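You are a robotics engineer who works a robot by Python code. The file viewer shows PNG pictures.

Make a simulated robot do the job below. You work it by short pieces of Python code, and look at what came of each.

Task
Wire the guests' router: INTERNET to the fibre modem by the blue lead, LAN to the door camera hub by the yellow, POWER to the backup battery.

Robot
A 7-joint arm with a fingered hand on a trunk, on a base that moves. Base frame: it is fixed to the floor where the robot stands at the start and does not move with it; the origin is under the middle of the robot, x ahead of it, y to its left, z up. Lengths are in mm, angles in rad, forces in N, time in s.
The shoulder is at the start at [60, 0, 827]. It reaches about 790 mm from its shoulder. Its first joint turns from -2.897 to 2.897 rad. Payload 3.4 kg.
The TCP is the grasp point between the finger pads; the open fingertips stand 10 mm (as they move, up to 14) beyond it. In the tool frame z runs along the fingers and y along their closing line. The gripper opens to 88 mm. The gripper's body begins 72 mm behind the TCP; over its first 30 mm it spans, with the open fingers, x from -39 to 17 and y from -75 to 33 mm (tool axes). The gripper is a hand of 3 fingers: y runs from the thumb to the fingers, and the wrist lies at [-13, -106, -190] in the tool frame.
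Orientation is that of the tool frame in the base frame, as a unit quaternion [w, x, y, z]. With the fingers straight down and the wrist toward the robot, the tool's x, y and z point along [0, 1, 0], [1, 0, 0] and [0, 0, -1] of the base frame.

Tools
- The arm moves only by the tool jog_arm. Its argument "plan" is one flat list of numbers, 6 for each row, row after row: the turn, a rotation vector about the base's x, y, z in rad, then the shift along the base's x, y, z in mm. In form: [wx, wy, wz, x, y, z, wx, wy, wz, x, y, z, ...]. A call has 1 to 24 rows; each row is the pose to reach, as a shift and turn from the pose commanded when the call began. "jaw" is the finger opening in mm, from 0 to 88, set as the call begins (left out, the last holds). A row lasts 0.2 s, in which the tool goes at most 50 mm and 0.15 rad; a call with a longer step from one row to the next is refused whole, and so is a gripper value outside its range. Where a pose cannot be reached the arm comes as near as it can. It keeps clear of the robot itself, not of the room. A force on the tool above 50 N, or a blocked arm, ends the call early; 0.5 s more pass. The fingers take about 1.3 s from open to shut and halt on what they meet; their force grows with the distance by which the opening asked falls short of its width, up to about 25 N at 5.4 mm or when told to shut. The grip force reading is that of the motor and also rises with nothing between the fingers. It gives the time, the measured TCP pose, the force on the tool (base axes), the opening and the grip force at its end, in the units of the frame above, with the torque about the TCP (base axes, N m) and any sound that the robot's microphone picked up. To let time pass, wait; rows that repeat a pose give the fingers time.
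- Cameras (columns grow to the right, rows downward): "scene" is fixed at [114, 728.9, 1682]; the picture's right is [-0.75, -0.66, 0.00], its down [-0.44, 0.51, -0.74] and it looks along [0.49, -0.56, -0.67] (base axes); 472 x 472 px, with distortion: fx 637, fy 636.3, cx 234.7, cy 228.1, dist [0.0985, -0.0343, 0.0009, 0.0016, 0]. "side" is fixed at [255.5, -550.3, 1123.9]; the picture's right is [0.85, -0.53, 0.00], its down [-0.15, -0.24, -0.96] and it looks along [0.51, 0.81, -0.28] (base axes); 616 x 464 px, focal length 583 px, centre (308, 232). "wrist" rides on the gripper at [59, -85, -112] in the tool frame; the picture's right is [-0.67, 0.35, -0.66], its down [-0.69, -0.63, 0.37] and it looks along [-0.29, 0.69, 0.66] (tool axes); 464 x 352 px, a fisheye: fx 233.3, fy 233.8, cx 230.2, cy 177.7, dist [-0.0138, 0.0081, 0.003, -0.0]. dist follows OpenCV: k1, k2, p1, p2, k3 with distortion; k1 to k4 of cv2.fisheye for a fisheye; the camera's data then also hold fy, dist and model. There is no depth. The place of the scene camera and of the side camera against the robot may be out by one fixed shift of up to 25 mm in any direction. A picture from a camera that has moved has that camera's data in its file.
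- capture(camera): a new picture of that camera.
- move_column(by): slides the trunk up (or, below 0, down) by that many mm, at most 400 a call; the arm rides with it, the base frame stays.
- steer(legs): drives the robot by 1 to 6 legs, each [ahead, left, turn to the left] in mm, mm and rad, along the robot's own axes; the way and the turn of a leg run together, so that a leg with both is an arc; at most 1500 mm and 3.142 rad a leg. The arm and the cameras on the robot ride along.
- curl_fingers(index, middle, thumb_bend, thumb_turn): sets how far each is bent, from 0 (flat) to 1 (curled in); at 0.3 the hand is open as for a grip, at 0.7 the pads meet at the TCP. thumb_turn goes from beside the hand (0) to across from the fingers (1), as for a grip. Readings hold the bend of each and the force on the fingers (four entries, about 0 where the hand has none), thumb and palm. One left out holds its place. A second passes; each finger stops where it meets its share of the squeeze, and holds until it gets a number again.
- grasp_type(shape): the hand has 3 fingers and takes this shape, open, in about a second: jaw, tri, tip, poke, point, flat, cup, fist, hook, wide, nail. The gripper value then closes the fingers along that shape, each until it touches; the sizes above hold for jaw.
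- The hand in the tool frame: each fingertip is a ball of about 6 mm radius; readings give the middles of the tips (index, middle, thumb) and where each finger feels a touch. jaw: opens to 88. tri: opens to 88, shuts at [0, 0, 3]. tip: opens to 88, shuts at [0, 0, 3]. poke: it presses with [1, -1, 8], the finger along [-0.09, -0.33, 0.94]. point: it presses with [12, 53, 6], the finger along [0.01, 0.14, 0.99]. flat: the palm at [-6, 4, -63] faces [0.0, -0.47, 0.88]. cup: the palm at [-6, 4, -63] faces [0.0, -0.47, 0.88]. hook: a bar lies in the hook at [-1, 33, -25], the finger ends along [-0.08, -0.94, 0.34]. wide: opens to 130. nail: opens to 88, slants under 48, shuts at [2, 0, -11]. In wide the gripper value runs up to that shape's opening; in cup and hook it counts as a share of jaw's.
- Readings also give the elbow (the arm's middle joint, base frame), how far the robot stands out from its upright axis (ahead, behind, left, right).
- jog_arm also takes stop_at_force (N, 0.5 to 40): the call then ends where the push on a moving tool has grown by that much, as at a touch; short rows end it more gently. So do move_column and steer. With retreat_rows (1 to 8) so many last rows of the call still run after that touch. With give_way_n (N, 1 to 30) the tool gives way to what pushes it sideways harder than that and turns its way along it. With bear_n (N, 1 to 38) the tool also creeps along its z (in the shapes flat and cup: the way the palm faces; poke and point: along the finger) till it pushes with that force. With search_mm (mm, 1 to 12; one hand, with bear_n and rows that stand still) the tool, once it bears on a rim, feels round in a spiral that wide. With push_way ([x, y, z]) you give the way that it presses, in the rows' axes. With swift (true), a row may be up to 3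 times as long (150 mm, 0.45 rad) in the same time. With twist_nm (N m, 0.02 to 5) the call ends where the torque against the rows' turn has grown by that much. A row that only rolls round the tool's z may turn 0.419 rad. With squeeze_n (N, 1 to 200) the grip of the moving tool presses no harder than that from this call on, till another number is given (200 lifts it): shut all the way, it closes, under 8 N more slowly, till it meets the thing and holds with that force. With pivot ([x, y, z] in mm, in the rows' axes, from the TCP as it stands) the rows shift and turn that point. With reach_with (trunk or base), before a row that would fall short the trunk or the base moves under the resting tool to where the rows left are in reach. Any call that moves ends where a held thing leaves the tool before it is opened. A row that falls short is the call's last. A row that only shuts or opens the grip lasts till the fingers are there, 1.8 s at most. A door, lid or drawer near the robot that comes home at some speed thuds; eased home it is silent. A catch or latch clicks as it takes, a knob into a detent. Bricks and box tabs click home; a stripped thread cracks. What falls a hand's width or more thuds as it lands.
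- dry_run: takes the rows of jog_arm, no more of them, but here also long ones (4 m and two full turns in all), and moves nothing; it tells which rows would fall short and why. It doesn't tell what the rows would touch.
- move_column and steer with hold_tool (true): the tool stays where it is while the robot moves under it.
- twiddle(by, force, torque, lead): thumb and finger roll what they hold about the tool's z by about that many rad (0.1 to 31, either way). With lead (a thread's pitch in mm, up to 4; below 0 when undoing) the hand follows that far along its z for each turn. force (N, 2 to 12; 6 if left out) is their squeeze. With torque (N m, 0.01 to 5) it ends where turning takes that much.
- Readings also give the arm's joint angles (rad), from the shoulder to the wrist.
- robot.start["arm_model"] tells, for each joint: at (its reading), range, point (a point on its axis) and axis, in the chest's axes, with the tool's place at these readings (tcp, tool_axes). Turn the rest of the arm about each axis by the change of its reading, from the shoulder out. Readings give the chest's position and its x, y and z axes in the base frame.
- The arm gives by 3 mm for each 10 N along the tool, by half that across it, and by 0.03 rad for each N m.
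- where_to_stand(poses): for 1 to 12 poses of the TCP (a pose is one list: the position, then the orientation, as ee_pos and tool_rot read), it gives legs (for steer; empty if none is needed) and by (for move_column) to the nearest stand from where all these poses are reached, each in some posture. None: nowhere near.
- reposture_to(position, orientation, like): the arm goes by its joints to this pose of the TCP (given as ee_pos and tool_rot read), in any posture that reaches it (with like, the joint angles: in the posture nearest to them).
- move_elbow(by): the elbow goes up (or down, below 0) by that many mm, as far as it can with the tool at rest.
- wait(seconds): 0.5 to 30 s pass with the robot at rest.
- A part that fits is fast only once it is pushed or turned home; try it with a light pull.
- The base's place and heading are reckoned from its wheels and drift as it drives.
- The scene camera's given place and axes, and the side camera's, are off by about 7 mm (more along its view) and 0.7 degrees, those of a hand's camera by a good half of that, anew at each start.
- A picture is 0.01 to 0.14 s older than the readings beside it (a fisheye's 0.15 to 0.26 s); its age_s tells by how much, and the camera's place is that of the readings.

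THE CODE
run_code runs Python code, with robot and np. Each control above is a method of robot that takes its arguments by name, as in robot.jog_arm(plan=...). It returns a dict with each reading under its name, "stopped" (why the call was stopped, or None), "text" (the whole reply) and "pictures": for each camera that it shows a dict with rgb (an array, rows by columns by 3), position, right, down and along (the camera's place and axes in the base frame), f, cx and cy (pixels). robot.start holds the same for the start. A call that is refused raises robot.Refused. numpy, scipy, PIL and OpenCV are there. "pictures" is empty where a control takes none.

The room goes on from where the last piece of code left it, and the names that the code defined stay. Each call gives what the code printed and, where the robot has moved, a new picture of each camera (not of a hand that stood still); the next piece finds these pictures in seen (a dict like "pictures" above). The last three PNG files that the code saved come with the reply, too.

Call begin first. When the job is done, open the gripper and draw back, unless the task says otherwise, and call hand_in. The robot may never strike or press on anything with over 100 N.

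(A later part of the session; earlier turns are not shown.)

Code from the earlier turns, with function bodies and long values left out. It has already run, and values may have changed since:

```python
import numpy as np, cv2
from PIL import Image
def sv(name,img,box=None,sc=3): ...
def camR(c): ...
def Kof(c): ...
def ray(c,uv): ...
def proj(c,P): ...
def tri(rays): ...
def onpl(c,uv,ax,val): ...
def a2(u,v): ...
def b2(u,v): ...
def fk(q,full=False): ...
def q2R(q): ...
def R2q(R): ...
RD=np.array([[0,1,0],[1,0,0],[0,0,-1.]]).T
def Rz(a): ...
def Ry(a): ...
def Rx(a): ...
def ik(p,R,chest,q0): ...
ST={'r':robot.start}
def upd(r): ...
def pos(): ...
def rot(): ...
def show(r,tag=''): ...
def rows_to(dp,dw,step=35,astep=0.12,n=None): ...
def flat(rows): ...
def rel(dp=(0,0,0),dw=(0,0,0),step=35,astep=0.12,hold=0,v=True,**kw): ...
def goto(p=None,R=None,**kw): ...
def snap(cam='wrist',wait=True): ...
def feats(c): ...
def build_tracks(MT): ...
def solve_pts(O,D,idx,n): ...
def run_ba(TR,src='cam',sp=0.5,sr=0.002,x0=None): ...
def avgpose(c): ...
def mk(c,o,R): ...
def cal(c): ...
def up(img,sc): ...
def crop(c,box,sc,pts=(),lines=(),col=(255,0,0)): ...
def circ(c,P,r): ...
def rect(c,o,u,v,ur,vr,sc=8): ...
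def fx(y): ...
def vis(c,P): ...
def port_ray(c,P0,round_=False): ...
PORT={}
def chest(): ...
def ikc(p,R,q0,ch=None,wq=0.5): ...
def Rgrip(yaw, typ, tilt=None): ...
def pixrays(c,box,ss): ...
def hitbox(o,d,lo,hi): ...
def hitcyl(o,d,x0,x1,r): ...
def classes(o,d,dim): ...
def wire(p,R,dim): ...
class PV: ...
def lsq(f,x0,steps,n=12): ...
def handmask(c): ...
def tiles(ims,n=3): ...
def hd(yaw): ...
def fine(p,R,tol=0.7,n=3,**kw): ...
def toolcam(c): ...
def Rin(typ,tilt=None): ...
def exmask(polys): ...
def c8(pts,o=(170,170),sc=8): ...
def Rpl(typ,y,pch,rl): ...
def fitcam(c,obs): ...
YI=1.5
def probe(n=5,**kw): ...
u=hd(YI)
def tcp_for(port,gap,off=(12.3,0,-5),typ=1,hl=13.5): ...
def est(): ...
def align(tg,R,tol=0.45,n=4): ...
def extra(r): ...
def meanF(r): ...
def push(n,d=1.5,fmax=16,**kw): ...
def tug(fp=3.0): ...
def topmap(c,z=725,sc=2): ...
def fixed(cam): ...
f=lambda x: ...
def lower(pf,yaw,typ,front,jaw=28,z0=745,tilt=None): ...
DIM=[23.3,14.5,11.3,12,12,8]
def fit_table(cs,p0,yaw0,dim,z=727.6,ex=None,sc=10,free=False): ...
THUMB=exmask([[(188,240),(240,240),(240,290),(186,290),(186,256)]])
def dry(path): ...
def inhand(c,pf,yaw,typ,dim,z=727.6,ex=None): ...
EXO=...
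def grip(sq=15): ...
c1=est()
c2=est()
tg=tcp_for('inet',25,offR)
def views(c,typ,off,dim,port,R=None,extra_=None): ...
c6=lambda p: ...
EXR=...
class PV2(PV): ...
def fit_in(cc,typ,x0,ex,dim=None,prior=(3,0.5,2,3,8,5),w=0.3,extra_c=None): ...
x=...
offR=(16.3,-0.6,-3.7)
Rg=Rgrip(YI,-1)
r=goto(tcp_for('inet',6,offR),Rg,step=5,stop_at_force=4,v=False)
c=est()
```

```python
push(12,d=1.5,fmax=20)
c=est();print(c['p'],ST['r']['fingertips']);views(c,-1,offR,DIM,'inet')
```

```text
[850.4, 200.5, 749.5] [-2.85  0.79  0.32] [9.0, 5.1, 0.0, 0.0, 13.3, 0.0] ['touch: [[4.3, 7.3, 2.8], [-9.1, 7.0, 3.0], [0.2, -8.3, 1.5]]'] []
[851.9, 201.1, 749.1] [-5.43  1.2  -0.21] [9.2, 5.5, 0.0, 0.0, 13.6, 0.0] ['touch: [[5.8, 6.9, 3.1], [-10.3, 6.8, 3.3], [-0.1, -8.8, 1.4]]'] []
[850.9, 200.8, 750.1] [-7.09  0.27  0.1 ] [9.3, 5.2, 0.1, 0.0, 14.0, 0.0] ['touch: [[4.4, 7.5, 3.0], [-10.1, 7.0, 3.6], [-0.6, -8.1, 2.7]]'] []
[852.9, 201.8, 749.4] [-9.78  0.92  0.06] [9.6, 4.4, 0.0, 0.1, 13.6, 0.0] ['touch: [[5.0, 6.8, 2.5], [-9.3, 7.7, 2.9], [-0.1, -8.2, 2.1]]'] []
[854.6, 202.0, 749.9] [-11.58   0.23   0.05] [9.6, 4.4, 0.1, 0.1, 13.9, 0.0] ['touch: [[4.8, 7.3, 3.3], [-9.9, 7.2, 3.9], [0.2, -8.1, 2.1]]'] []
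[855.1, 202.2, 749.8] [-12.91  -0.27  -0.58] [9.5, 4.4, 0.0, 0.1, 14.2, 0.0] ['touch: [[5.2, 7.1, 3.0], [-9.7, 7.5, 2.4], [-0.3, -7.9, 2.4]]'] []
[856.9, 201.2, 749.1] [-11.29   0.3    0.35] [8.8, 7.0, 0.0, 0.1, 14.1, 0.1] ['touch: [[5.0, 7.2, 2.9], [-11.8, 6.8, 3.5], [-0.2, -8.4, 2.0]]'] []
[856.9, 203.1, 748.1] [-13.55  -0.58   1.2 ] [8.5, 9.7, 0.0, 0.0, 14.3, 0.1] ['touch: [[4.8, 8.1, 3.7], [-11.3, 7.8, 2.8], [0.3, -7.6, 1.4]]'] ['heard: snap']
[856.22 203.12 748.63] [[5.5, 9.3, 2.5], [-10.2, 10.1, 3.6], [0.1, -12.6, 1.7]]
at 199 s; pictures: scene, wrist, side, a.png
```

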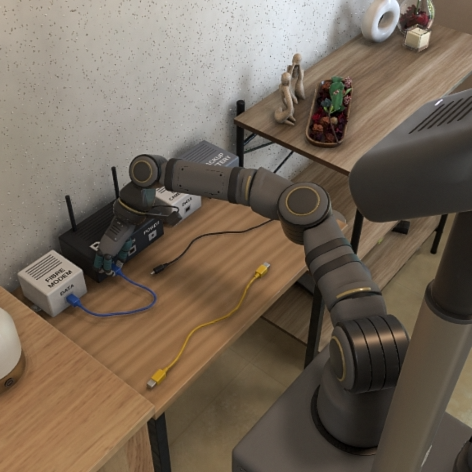

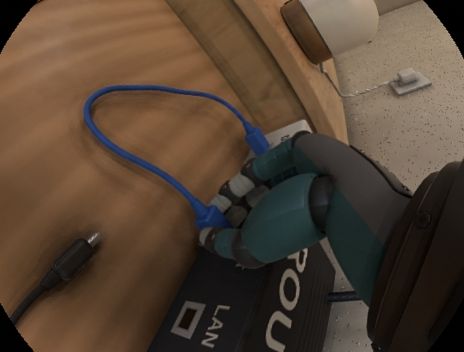

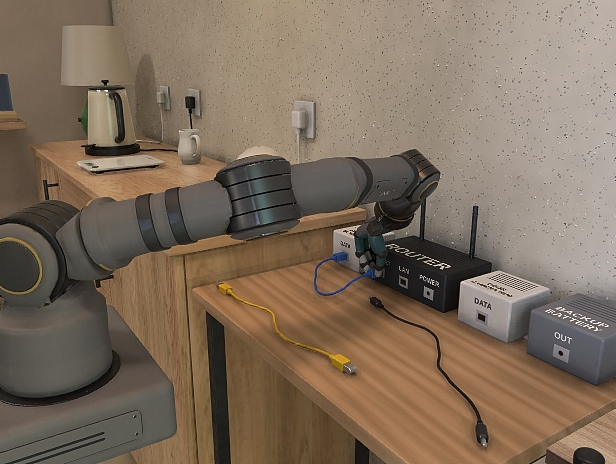

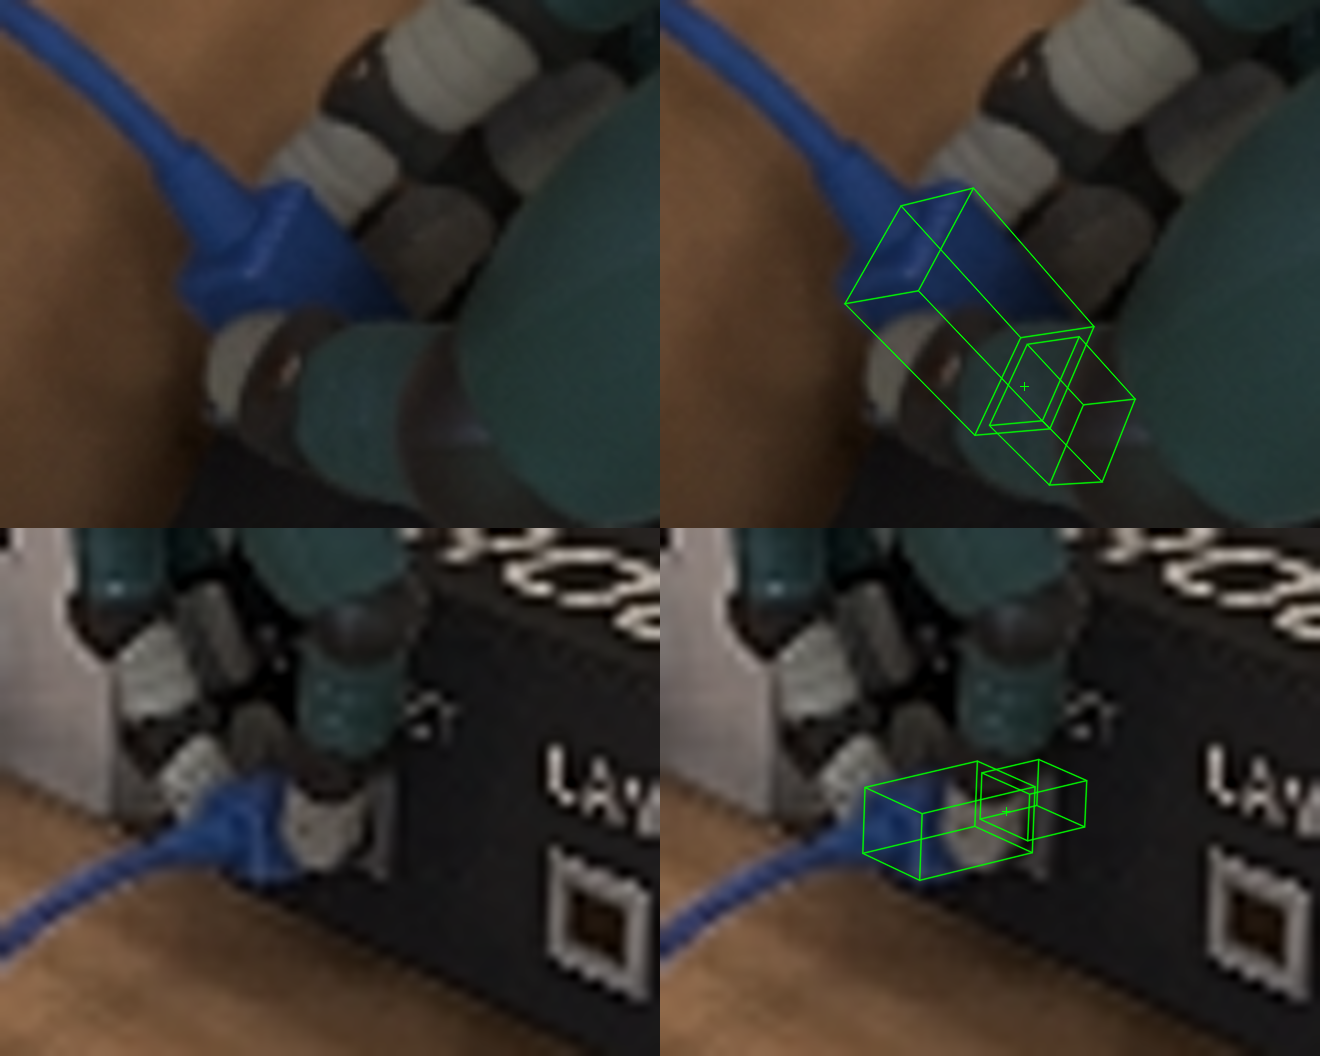

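```python
def tug(fp=2.0):
    upd(robot.wait(seconds=0.5))
    for i in range(12):
        F=meanF(ST['r']);d=-1.5 if F@u<-4 else -0.6
        r=upd(robot.jog_arm(plan=flat(rows_to(d*u,(0,0,0),n=1))));w=upd(robot.wait(seconds=0.5));F=meanF(w)
        print('tug',w['ee_pos'],F,[l for l in extra(r)+extra(w) if not l.startswith(('touch','mean'))])
        if F@u>fp: break
def letgo():
    r=rel(hold=5,jaw=30,v=False);print(r['finger forces'],meanF(r))
    rel(-5*u+[0,0,4],step=4,stop_at_force=5,v=False)
    rel((-10,0,40),step=10,stop_at_force=5)
tug();letgo()
r=goto((800,150,800),Rgrip(-45,-1),step=25);print(r['elbow'])
r=goto((805,118,785),Rgrip(75,1),step=25,jaw=30);print(r['elbow'])
c=est();cK=c
Image.fromarray(tiles([crop(c,(60,0,280,150),4),crop(c,(60,0,280,150),4,[],wire(PORT['modem'],Rz(YI),DIM)+wire(PORT['inet'],Rz(YI),DIM),(0,255,0))],2)).save('b.png')
im=rect(c,(808,128,728),(0,-1,0),(-1,0,0),(-40,40),(-30,30),8).copy();cv2.drawMarker(im,(320,240),(255,0,0),cv2.MARKER_CROSS,14,1);Image.fromarray(im).save('a.png')
Image.fromarray(topmap(fixed('side'))).save('c.png')
```

```text
tug [856.8, 202.7, 748.2] [-12.7    0.45   0.4 ] []
tug [855.8, 200.8, 748.9] [-7.46 -0.25 -1.14] []
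tug [855.6, 200.8, 748.8] [-5.73 -0.36 -0.36] []
tug [856.4, 201.0, 748.5] [-2.6  -0.49  0.02] []
tug [856.1, 201.2, 748.6] [ 0.26 -1.85 -1.31] []
tug [855.1, 202.7, 750.0] [ 2.29 -1.08 -0.23] []
[0.0, 0.0, 0.0, 0.1, 0.0, 0.0] [ 0.42  0.01 -0.01]
 t 210.6 p [841.4, 200.7, 792.2] F [-0.4, 0.3, -0.1] M [-0.02, -0.02, 0.02] w 27.6 gf 0.0 q [-2.39 -1.2  -1.79  1.18 -0.56  1.19 -1.39]  
    joints allow a turn about the tool's z of: [1.222, -0.524]
 t 212.5 p [797.5, 150.6, 799.4] F [0.5, -0.5, 0.6] M [-0.02, 0.0, 0.04] w 27.6 gf 0.0 q [-1.99 -0.72 -1.87  1.83 -0.5   0.55 -0.64]  
    joints allow a turn about the tool's z of: [0.524, -1.92]
[427.2, 0.5, 1082.6]
 t 214.9 p [805.4, 116.8, 786.4] F [-0.6, 0.3, 0.1] M [-0.02, -0.03, 0.0] w 27.6 gf 0.0 q [-2.41 -0.35 -2.46  1.95 -0.58  0.29  0.68]  
    joints allow a turn about the tool's z of: [1.571, -2.443]
[420.9, 90.3, 1128.2]
at 215 s; pictures: scene, wrist, side, b.png, a.png, c.png
```

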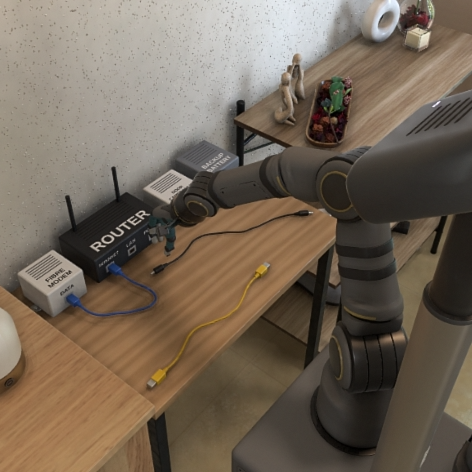

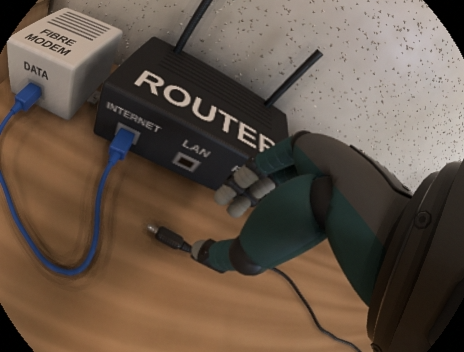

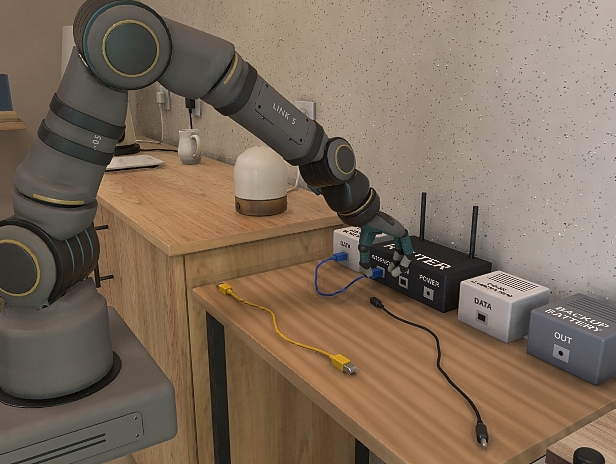

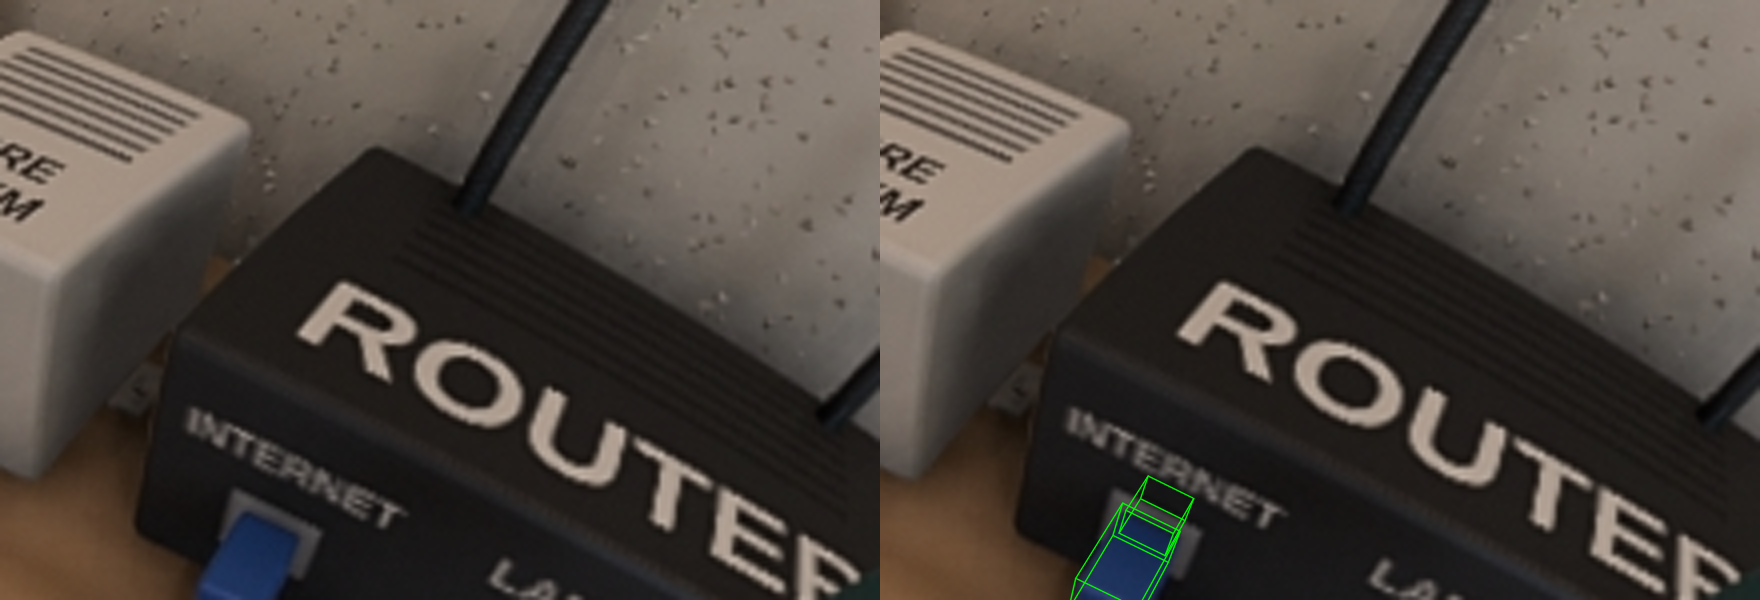

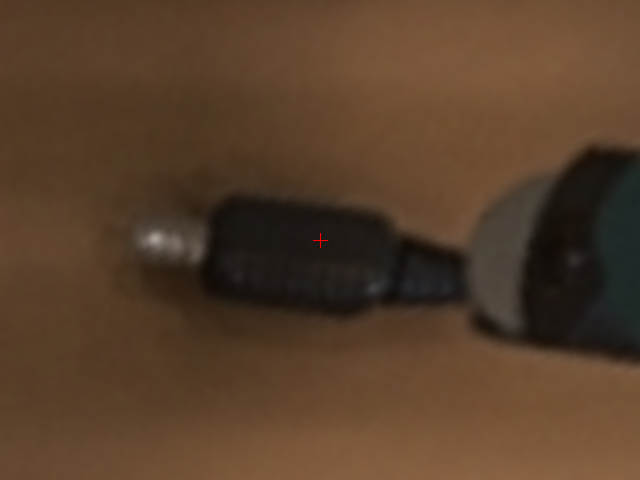

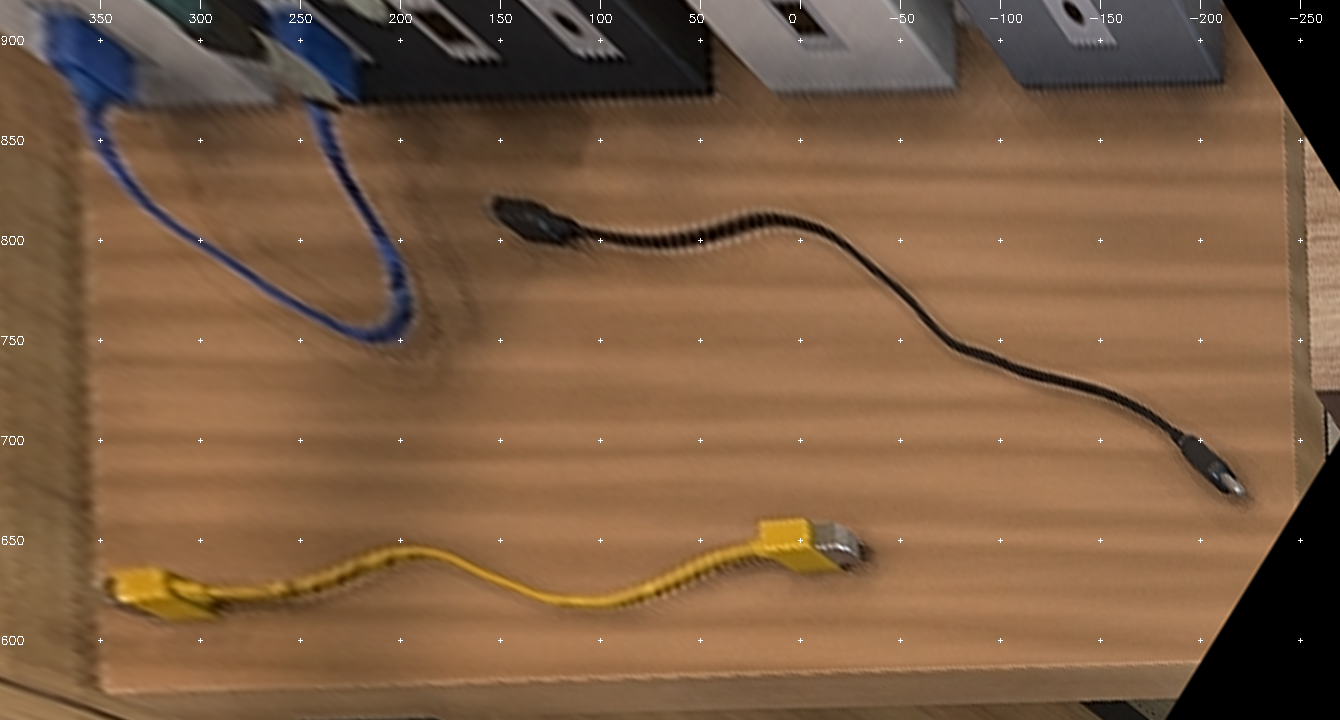

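```python
DIMK=[21.5,10,10,9.5,5.5,5.5,0]
pf,yaw=fit_table([cK],(807,142),83,DIMK,z=727,ex=THUMB)
c=lower(pf,yaw,1,12,jaw=28)
p,y,o=inhand(c,pf,yaw,1,DIMK,z=727,ex=EXO)
```

```text
plug [807.71 141.9  727.  ] 81.76243824552917 7.694849057526188
above [805.87 130.54 744.28] [805.99 130.02 745.  ]
 t 221.6 p [807.0, 132.4, 730.9] F [-0.6, 0.3, 0.7] M [0.01, -0.04, 0.02] w 27.2 gf 0.1 q [-2.26 -0.6  -2.26  1.96 -1.28  0.28  1.13]  
    touch: [-, [-13.2, 18.0, 10.2], -] | joints allow a turn about the tool's z of: [1.571, -2.443]
[0.1, 0.7, 0.1, 0.1, 0.1, 0.1]
[807.16 132.3  730.93] [-0.17 -0.33  0.31]
plug [807.76 143.34 727.  ] 80.6836849144245 17.341915956866416
offset in grip frame [11.01  1.02 -3.94] yaw diff -0.9400668056034078
at 222 s; pictures: scene, wrist, side, a.png
```

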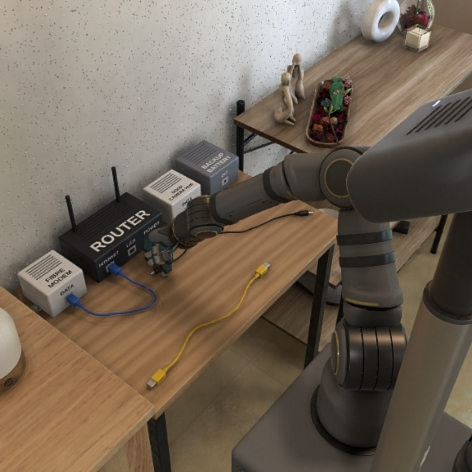

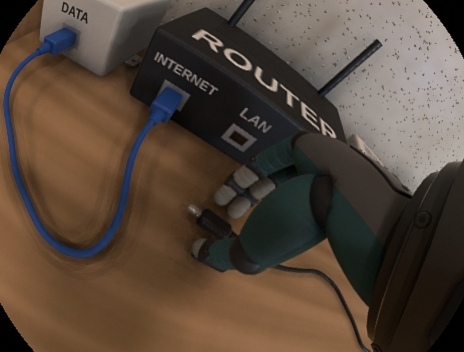

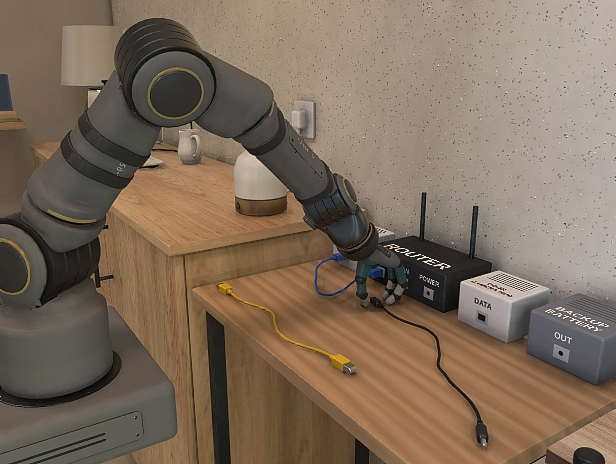

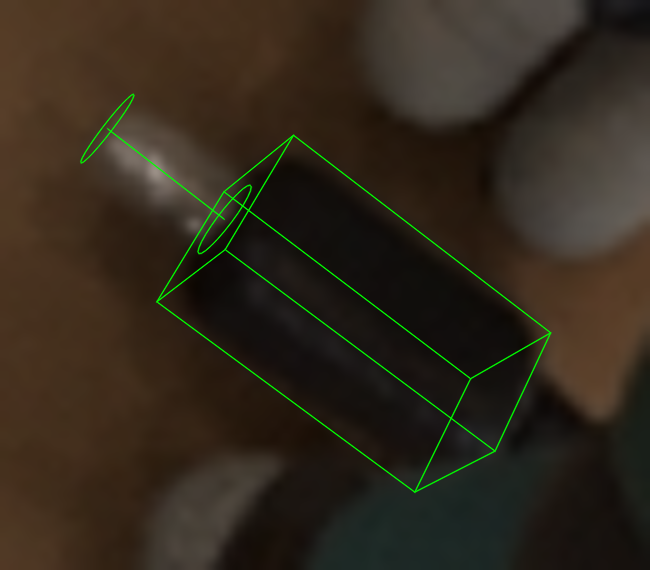

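```python
rel((-1,-0.5,0.3),v=False);grip(18)
c1=est()
r=rel((0,0,8),step=4,v=False)
r=goto((812,95,739),Rgrip(55,1),step=8,astep=0.06);print(r['finger forces'],r['elbow'])
c2=est()
Image.fromarray(tiles([crop(toolcam(cc),(170,170,270,270),6,[],wire(Rin(1)@np.array([11.5,0,-4.2]),Rin(1),DIMK),(0,255,0)) for cc in (c1,c2)],2)).save('a.png')
Image.fromarray(topmap(fixed('side'))).save('c.png')
```

```text
t 224.6 p [807.0, 130.6, 731.4] F [-0.2, -1.0, 0.1] M [0.0, 0.0, 0.03] w 19.7 gf 0.0 q [-2.25 -0.6  -2.26  1.96 -1.28  0.28  1.13] STOP stopped in row 5: the held thing left the tool; the commanded pose is now the measured one
    mean force: [0.04, -0.03, 0.39] | touch: [-, [-13.3, 13.9, 9.1], -] | joints allow a turn about the tool's z of: [1.571, -2.443] | stopped in row 5: the held thing left the tool; the commanded pose is now the measured one
 t 227.1 p [807.1, 130.6, 731.3] F [0.5, 0.1, 0.6] M [0.01, 0.01, -0.03] w 8.0 gf 17.9 q [-2.25 -0.6  -2.26  1.96 -1.28  0.27  1.13]  
    mean force: [0.04, -0.07, 0.57] | touch: [[3.8, 7.1, 3.5], [-8.6, 7.1, 2.5], [0.2, -4.9, 1.9]] | joints allow a turn about the tool's z of: [1.571, -2.443]
[10.4, 6.0, 0.0, 0.1, 16.4, 0.0] [[3.6, 10.3, 3.6], [-9.1, 11.2, 3.2], [-0.1, -8.8, 2.3]]
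 t 230.5 p [812.8, 93.9, 738.2] F [-0.2, 0.1, 0.1] M [0.01, 0.0, 0.0] w 8.0 gf 18.6 q [-2.25 -0.63 -2.19  1.94 -1.54  0.61  1.74]  
    touch: [[4.0, 7.5, 3.1], [-9.1, 7.4, 3.3], [1.0, -5.2, 1.5]] | joints allow a turn about the tool's z of: [2.094, -0.524]
[10.3, 5.8, 0.1, 0.1, 16.4, 0.1] [454.2, 36.8, 1093.8]
at 231 s; pictures: scene, wrist, side, a.png, c.png
```

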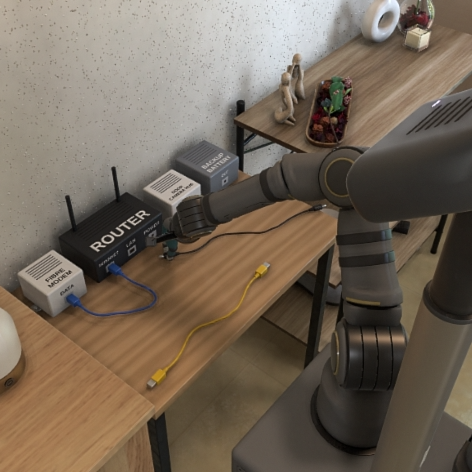

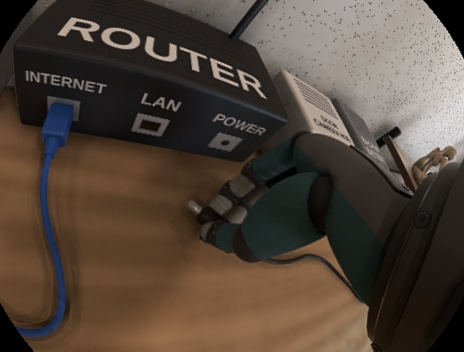

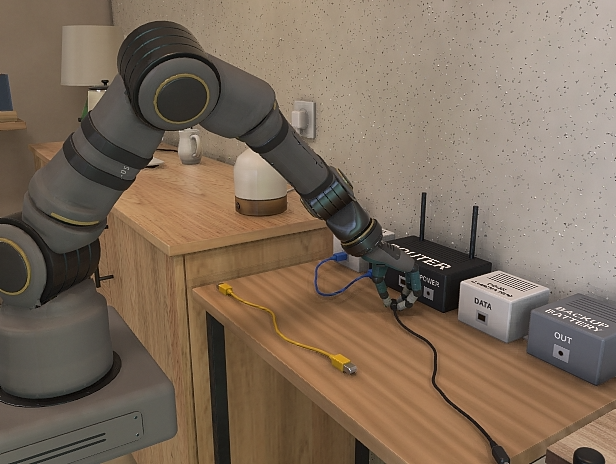

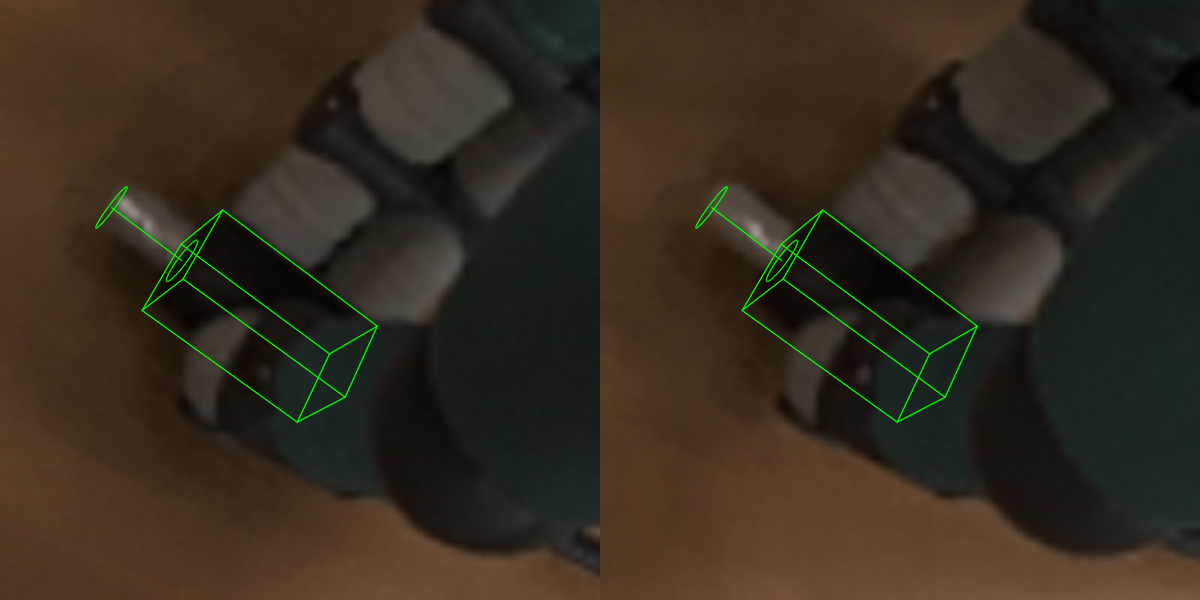

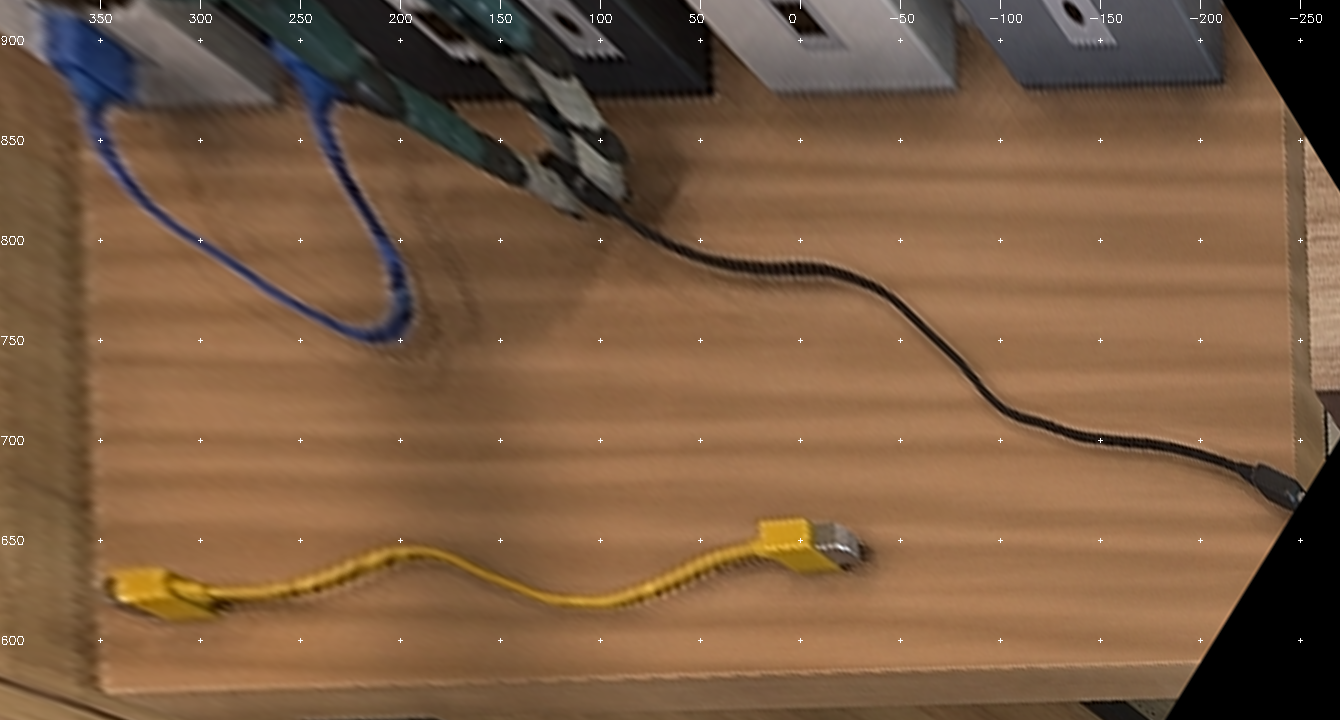

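```python
r=goto((835,96,739),Rgrip(25,1),step=6,astep=0.06,stop_at_force=5);print(r['finger forces'],r['elbow'])
Image.fromarray(topmap(fixed('side'))).save('b.png')
Image.fromarray(topmap(fixed('scene'))).save('c.png')
```

```text
t 233.3 p [834.0, 95.4, 738.5] F [-0.7, 0.8, -0.2] M [0.0, -0.04, -0.01] w 8.0 gf 18.5 q [-2.44 -0.84 -2.15  1.7  -1.54  1.14  2.12]  
    touch: [[4.3, 6.3, 3.0], [-8.8, 6.4, 2.9], [0.2, -5.1, 1.8]] | joints allow a turn about the tool's z of: [1.396, -1.047]
[10.4, 5.9, 0.0, 0.0, 16.4, 0.0] [499.6, 42.5, 1055.2]
at 233 s; pictures: scene, wrist, side, b.png, c.png
```

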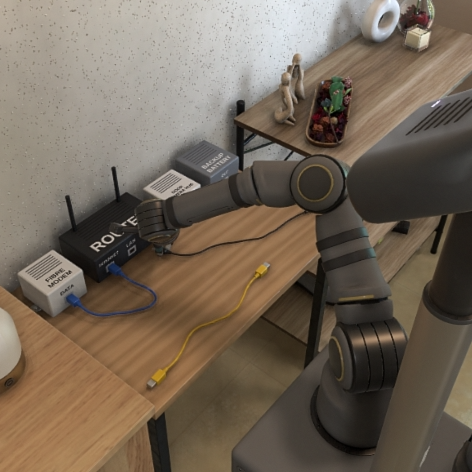

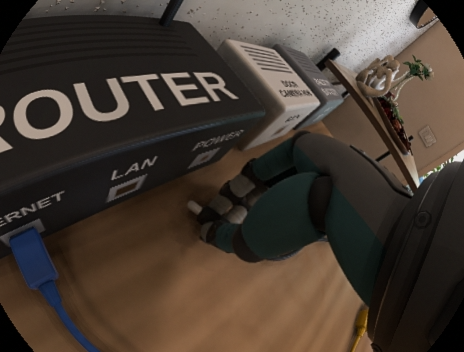

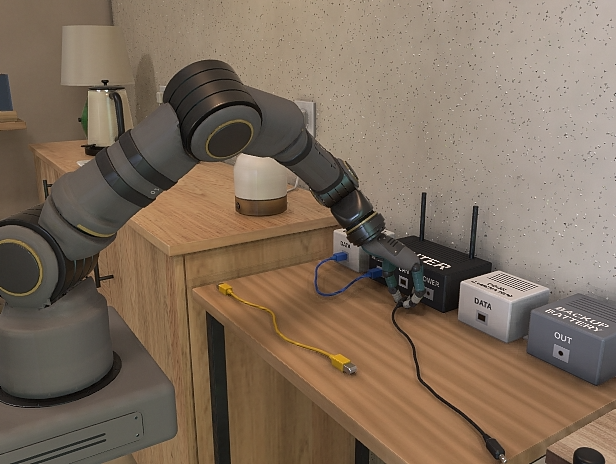

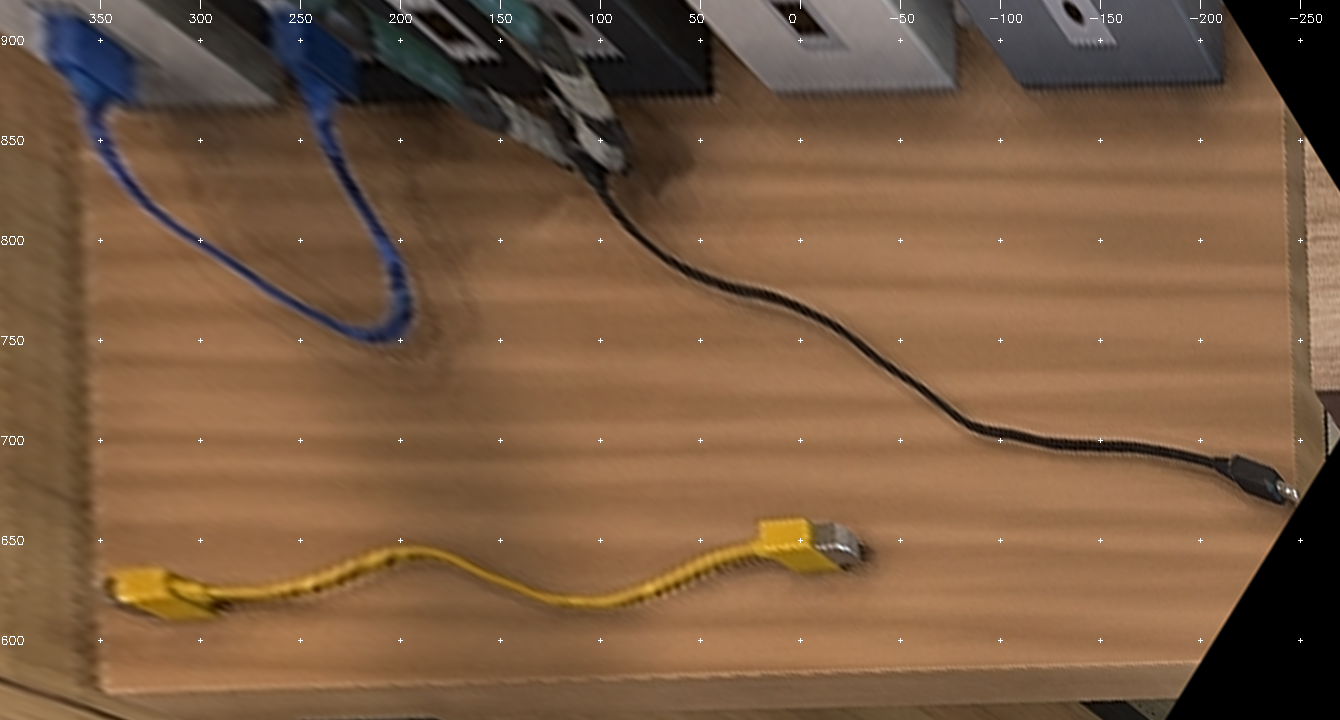

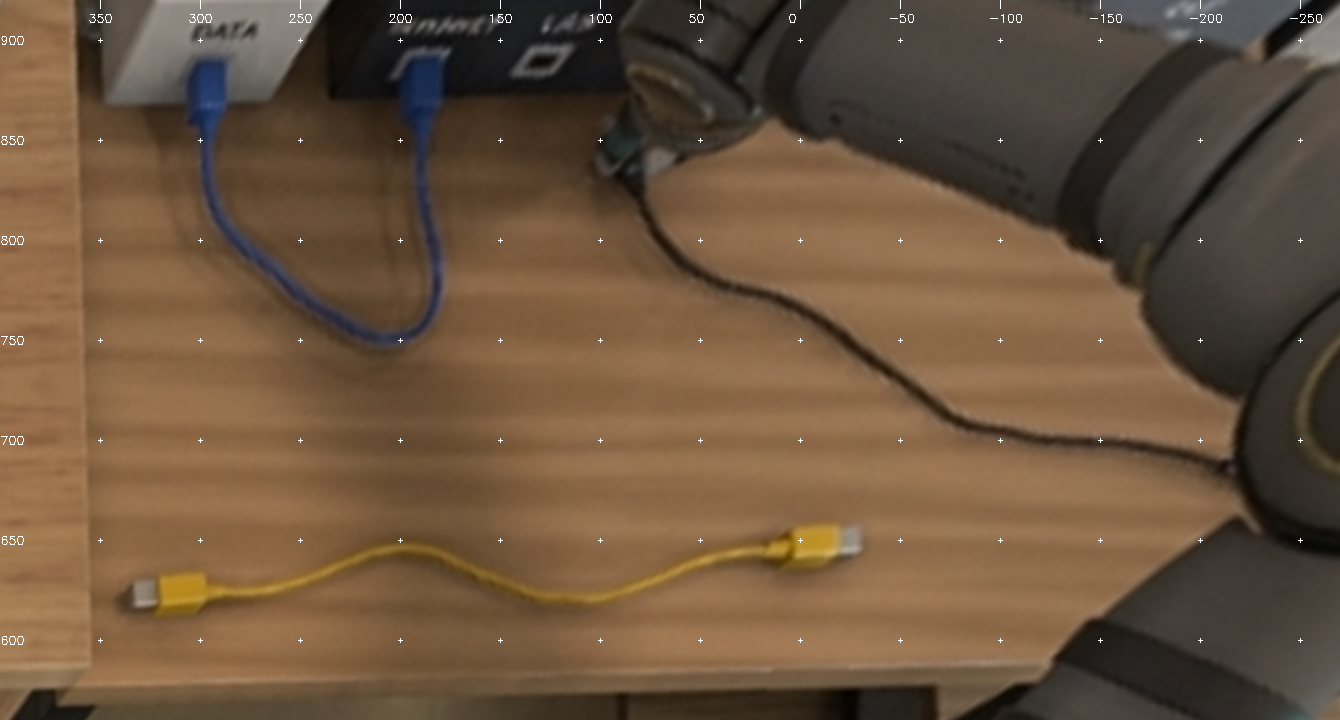

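```python
r=goto((840,92,739),Rgrip(0,1),step=6,astep=0.06,stop_at_force=5)
r=goto((836,78,738),Rgrip(-8,1),step=5,astep=0.05,stop_at_force=5);print(r['finger forces'],r['elbow'])
Image.fromarray(topmap(fixed('side'))).save('a.png')
r=rel((0,0,-7),step=1.5,stop_at_force=1.5)
r=rel(hold=4,jaw=18,v=False);r=rel(hold=5,jaw=32)
r=rel((-3,0,45),step=10)
r=goto((800,80,800),Rgrip(60,1),step=20)
Image.fromarray(topmap(fixed('side'))).save('b.png')
```

```text
t 235.5 p [840.0, 91.8, 739.2] F [-0.1, 0.1, 0.1] M [0.01, 0.01, 0.02] w 7.9 gf 18.4 q [-2.58 -1.03 -2.1   1.42 -1.51  1.51  2.35]  
    touch: [[5.6, 6.1, 3.4], [-10.2, 7.2, 2.9], [0.7, -4.7, 1.9]] | joints allow a turn about the tool's z of: [0.873, -1.571]
 t 236.6 p [837.6, 77.9, 738.4] F [-0.4, 0.4, -0.3] M [-0.01, 0.01, -0.02] w 7.3 gf 17.9 q [-2.6  -1.05 -2.12  1.35 -1.48  1.58  2.41]  
    touch: [[6.0, 6.4, 3.1], [-9.7, 5.8, 3.0], [1.5, -5.8, 3.2]] | joints allow a turn about the tool's z of: [0.873, -1.745]
[10.2, 5.7, 0.1, 0.0, 16.2, 0.0] [543.8, 56.0, 1006.8]
 t 238.1 p [837.2, 79.7, 732.2] F [-0.4, -0.4, -0.3] M [0.0, -0.02, -0.02] w 7.3 gf 18.9 q [-2.61 -1.07 -2.13  1.35 -1.48  1.57  2.42]  
    touch: [[6.8, 5.7, 2.6], [-9.9, 5.9, 3.5], [1.4, -6.4, 2.4]] | joints allow a turn about the tool's z of: [0.873, -1.745]
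 t 241.9 p [837.1, 79.7, 732.2] F [-0.5, -0.3, 0.2] M [-0.06, 0.01, -0.03] w 31.0 gf 0.1 q [-2.61 -1.07 -2.13  1.35 -1.48  1.57  2.42]  
    mean force: [-0.06, -0.14, -0.06] | joints allow a turn about the tool's z of: [0.873, -1.745]
 t 243.4 p [834.0, 77.5, 776.6] F [0.1, -0.2, -0.4] M [0.04, 0.01, 0.01] w 31.0 gf 0.1 q [-2.58 -0.99 -2.08  1.34 -1.44  1.62  2.36]  
    joints allow a turn about the tool's z of: [0.698, -3.84]
 t 245.9 p [800.1, 79.5, 800.6] F [-0.2, 0.4, 0.1] M [0.0, -0.02, 0.0] w 31.0 gf 0.0 q [-1.86 -0.83 -1.68  1.95 -1.54  0.87  1.43]  
    joints allow a turn about the tool's z of: [2.094, -2.618]
at 246 s; pictures: scene, wrist, side, a.png, b.png
```

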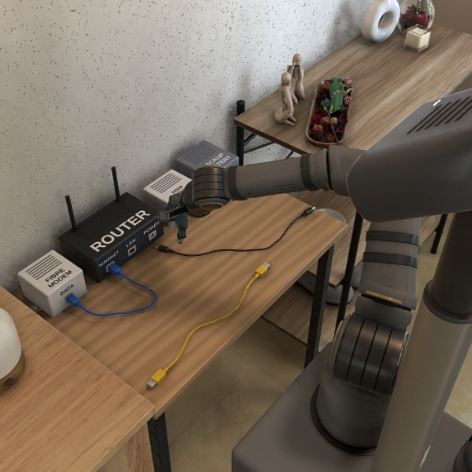

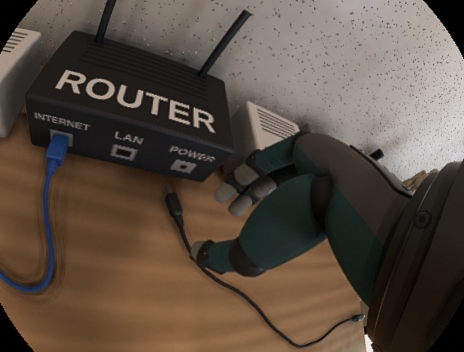

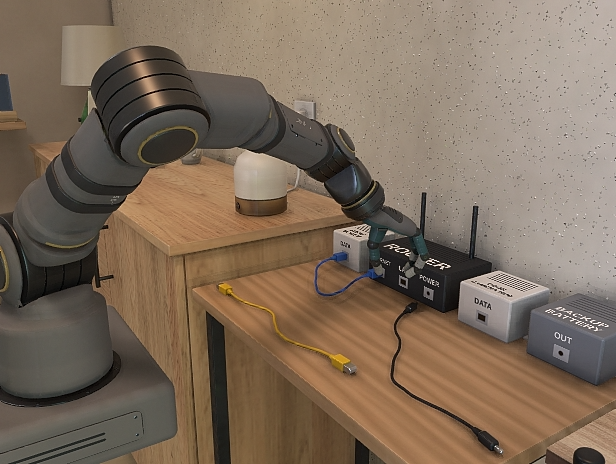

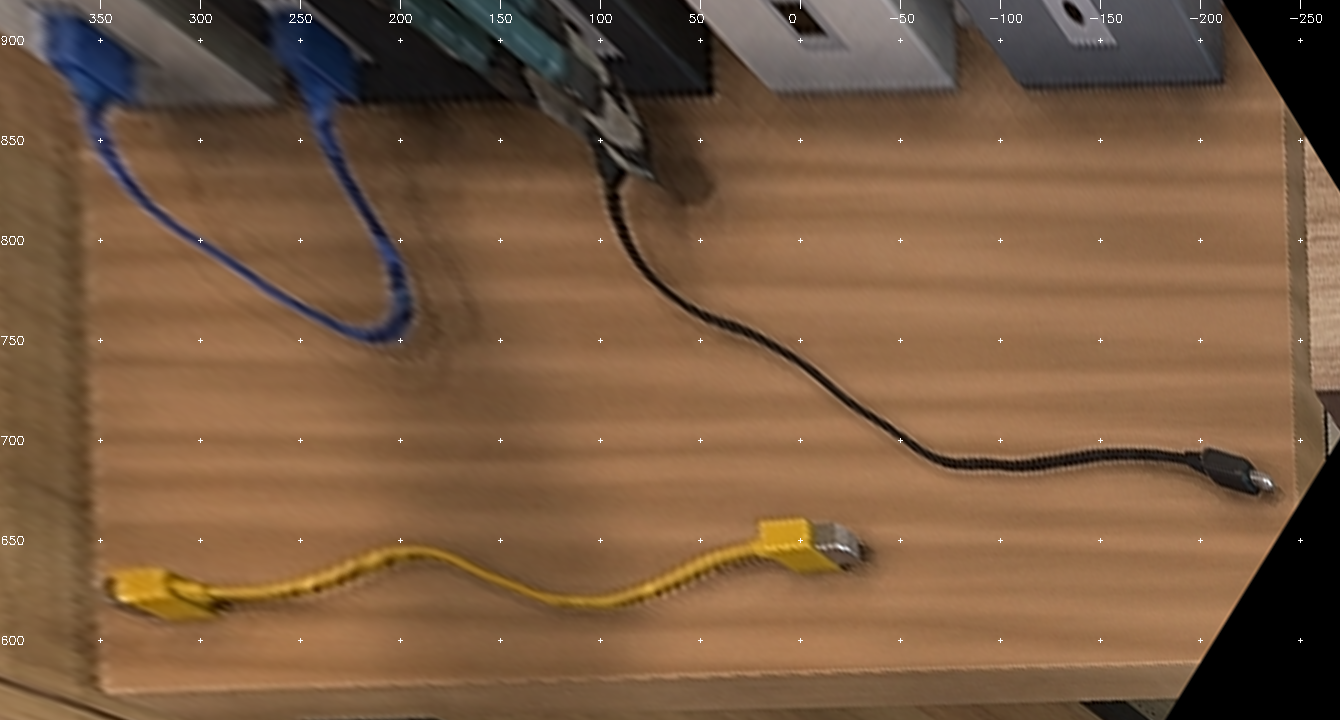

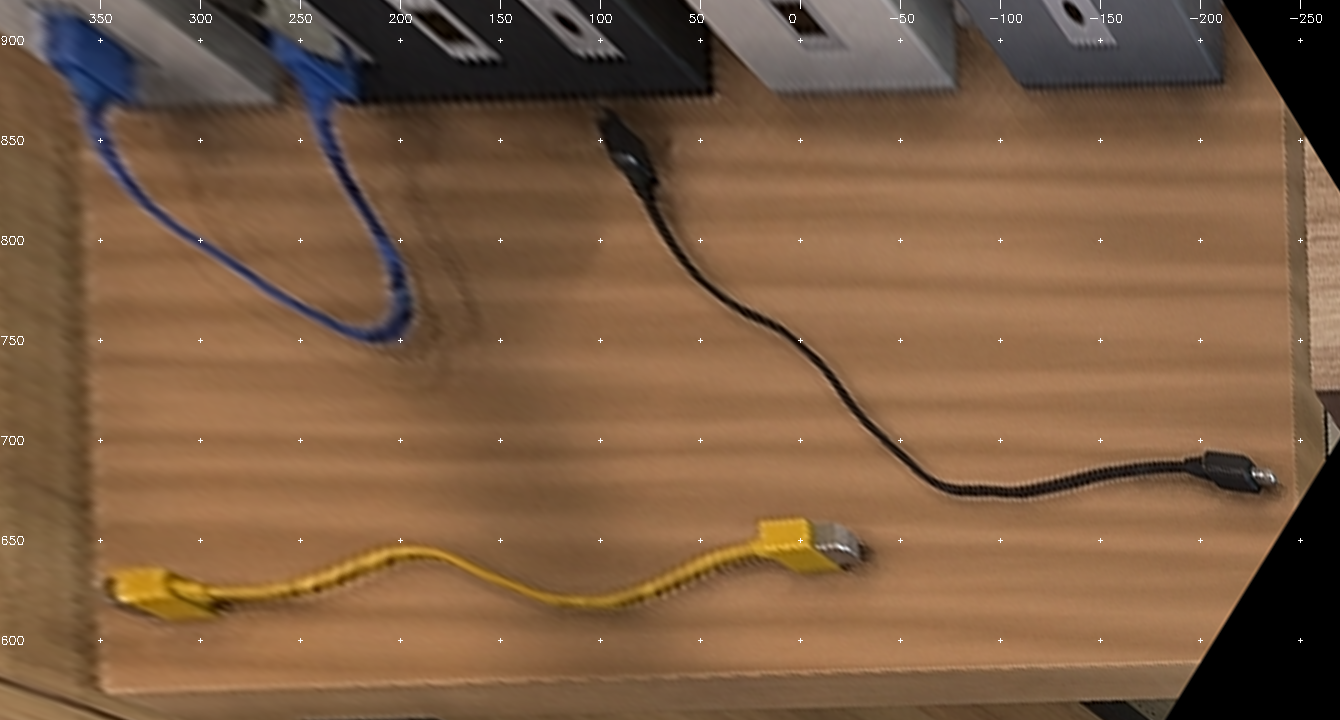

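```python
r=goto((760,100,860),RD,step=25,jaw=34)
r=upd(robot.steer(legs=[[0,-125,0]]));show(r);print(r['robot x, y, heading'],r['stands out'])
q,e,P=ikc((760,-20,870),RD,np.array([-0.3,0.3,-0.4,2.0,0.2,0.4,-0.2]));print(q,e,P[3])
r=upd(robot.reposture_to(position=[760,-20,870],orientation=R2q(RD),like=[float(a) for a in q]));show(r)
NV=[]
for p,R in [((790,-70,800),Ry(-8)@RD),((800,40,800),Ry(-8)@Rz(-10)@RD),((790,60,805),Ry(-8)@Rz(-25)@RD),((800,-60,795),Ry(-8)@Rz(35)@RD),((780,-150,800),Rz(-15)@RD)]:
    r=goto(p,R);NV.append(est())
Image.fromarray(tiles([crop(c,(0,0,464,352),1,list(PORT.values())) for c in NV],3)).save('a.png')
```

```text
t 247.4 p [759.4, 100.1, 859.1] F [0.2, 0.1, -0.3] M [-0.02, 0.0, 0.01] w 33.5 gf 0.1 q [-1.65 -0.92 -1.36  1.99 -1.29  0.94  0.68]  
    joints allow a turn about the tool's z of: [2.269, -2.094]
 t 248.7 p [760.8, -22.7, 857.8] F [0.2, -0.5, 0.4] M [-0.01, 0.01, 0.0] w 33.5 gf 0.1 q [-1.65 -0.92 -1.36  1.99 -1.29  0.94  0.68]  
[266.3, 18.6, 0.019] [549.0, 272.0, 266.0, 275.0]
[-0.26  0.01 -0.44  1.98  0.21  0.52 -0.31] 0.0005680122777159954 [ 360.26   17.09 1154.24]
 t 251.4 p [760.4, -19.4, 869.7] F [-0.3, -0.2, -0.2] M [-0.04, 0.02, 0.01] w 33.5 gf 0.1 q [-0.46  0.01 -0.65  1.98  0.22  0.52 -0.31]  
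 t 252.6 p [790.0, -68.8, 801.2] F [-0.2, 0.0, 0.2] M [0.01, 0.0, 0.01] w 33.8 gf 0.1 q [-0.1   0.23 -0.46  2.04  1.22  0.33 -1.37]  
    joints allow a turn about the tool's z of: [0.175, -2.793]
 t 254.4 p [799.3, 38.3, 798.8] F [0.0, 0.4, 0.9] M [0.01, 0.01, 0.03] w 33.8 gf 0.0 q [-0.94  0.33 -0.99  2.07  0.67  0.14 -0.33]  
    joints allow a turn about the tool's z of: [2.793, 0.0]
 t 256.1 p [789.5, 58.3, 805.8] F [0.3, 0.0, 0.0] M [-0.01, 0.01, -0.01] w 33.8 gf 0.1 q [-1.37  0.63 -1.4   2.06  0.7   0.3   0.11]  
    joints allow a turn about the tool's z of: [2.618, -0.349]
 t 258.9 p [800.0, -59.6, 795.0] F [0.4, 0.5, -0.5] M [0.02, -0.01, 0.03] w 33.8 gf 0.1 q [ 0.11  0.41 -0.36  1.8   1.15  0.8  -1.81]  
    joints allow a turn about the tool's z of: [0.698, -1.92]
 t 261.5 p [782.2, -148.4, 800.7] F [-0.2, 0.3, 0.1] M [0.02, -0.02, -0.03] w 33.8 gf 0.0 q [-0.15  0.36 -0.68  1.87  0.8   0.44 -0.78]  
    joints allow a turn about the tool's z of: [2.443, -2.094]
at 262 s; pictures: scene, wrist, side, a.png
```

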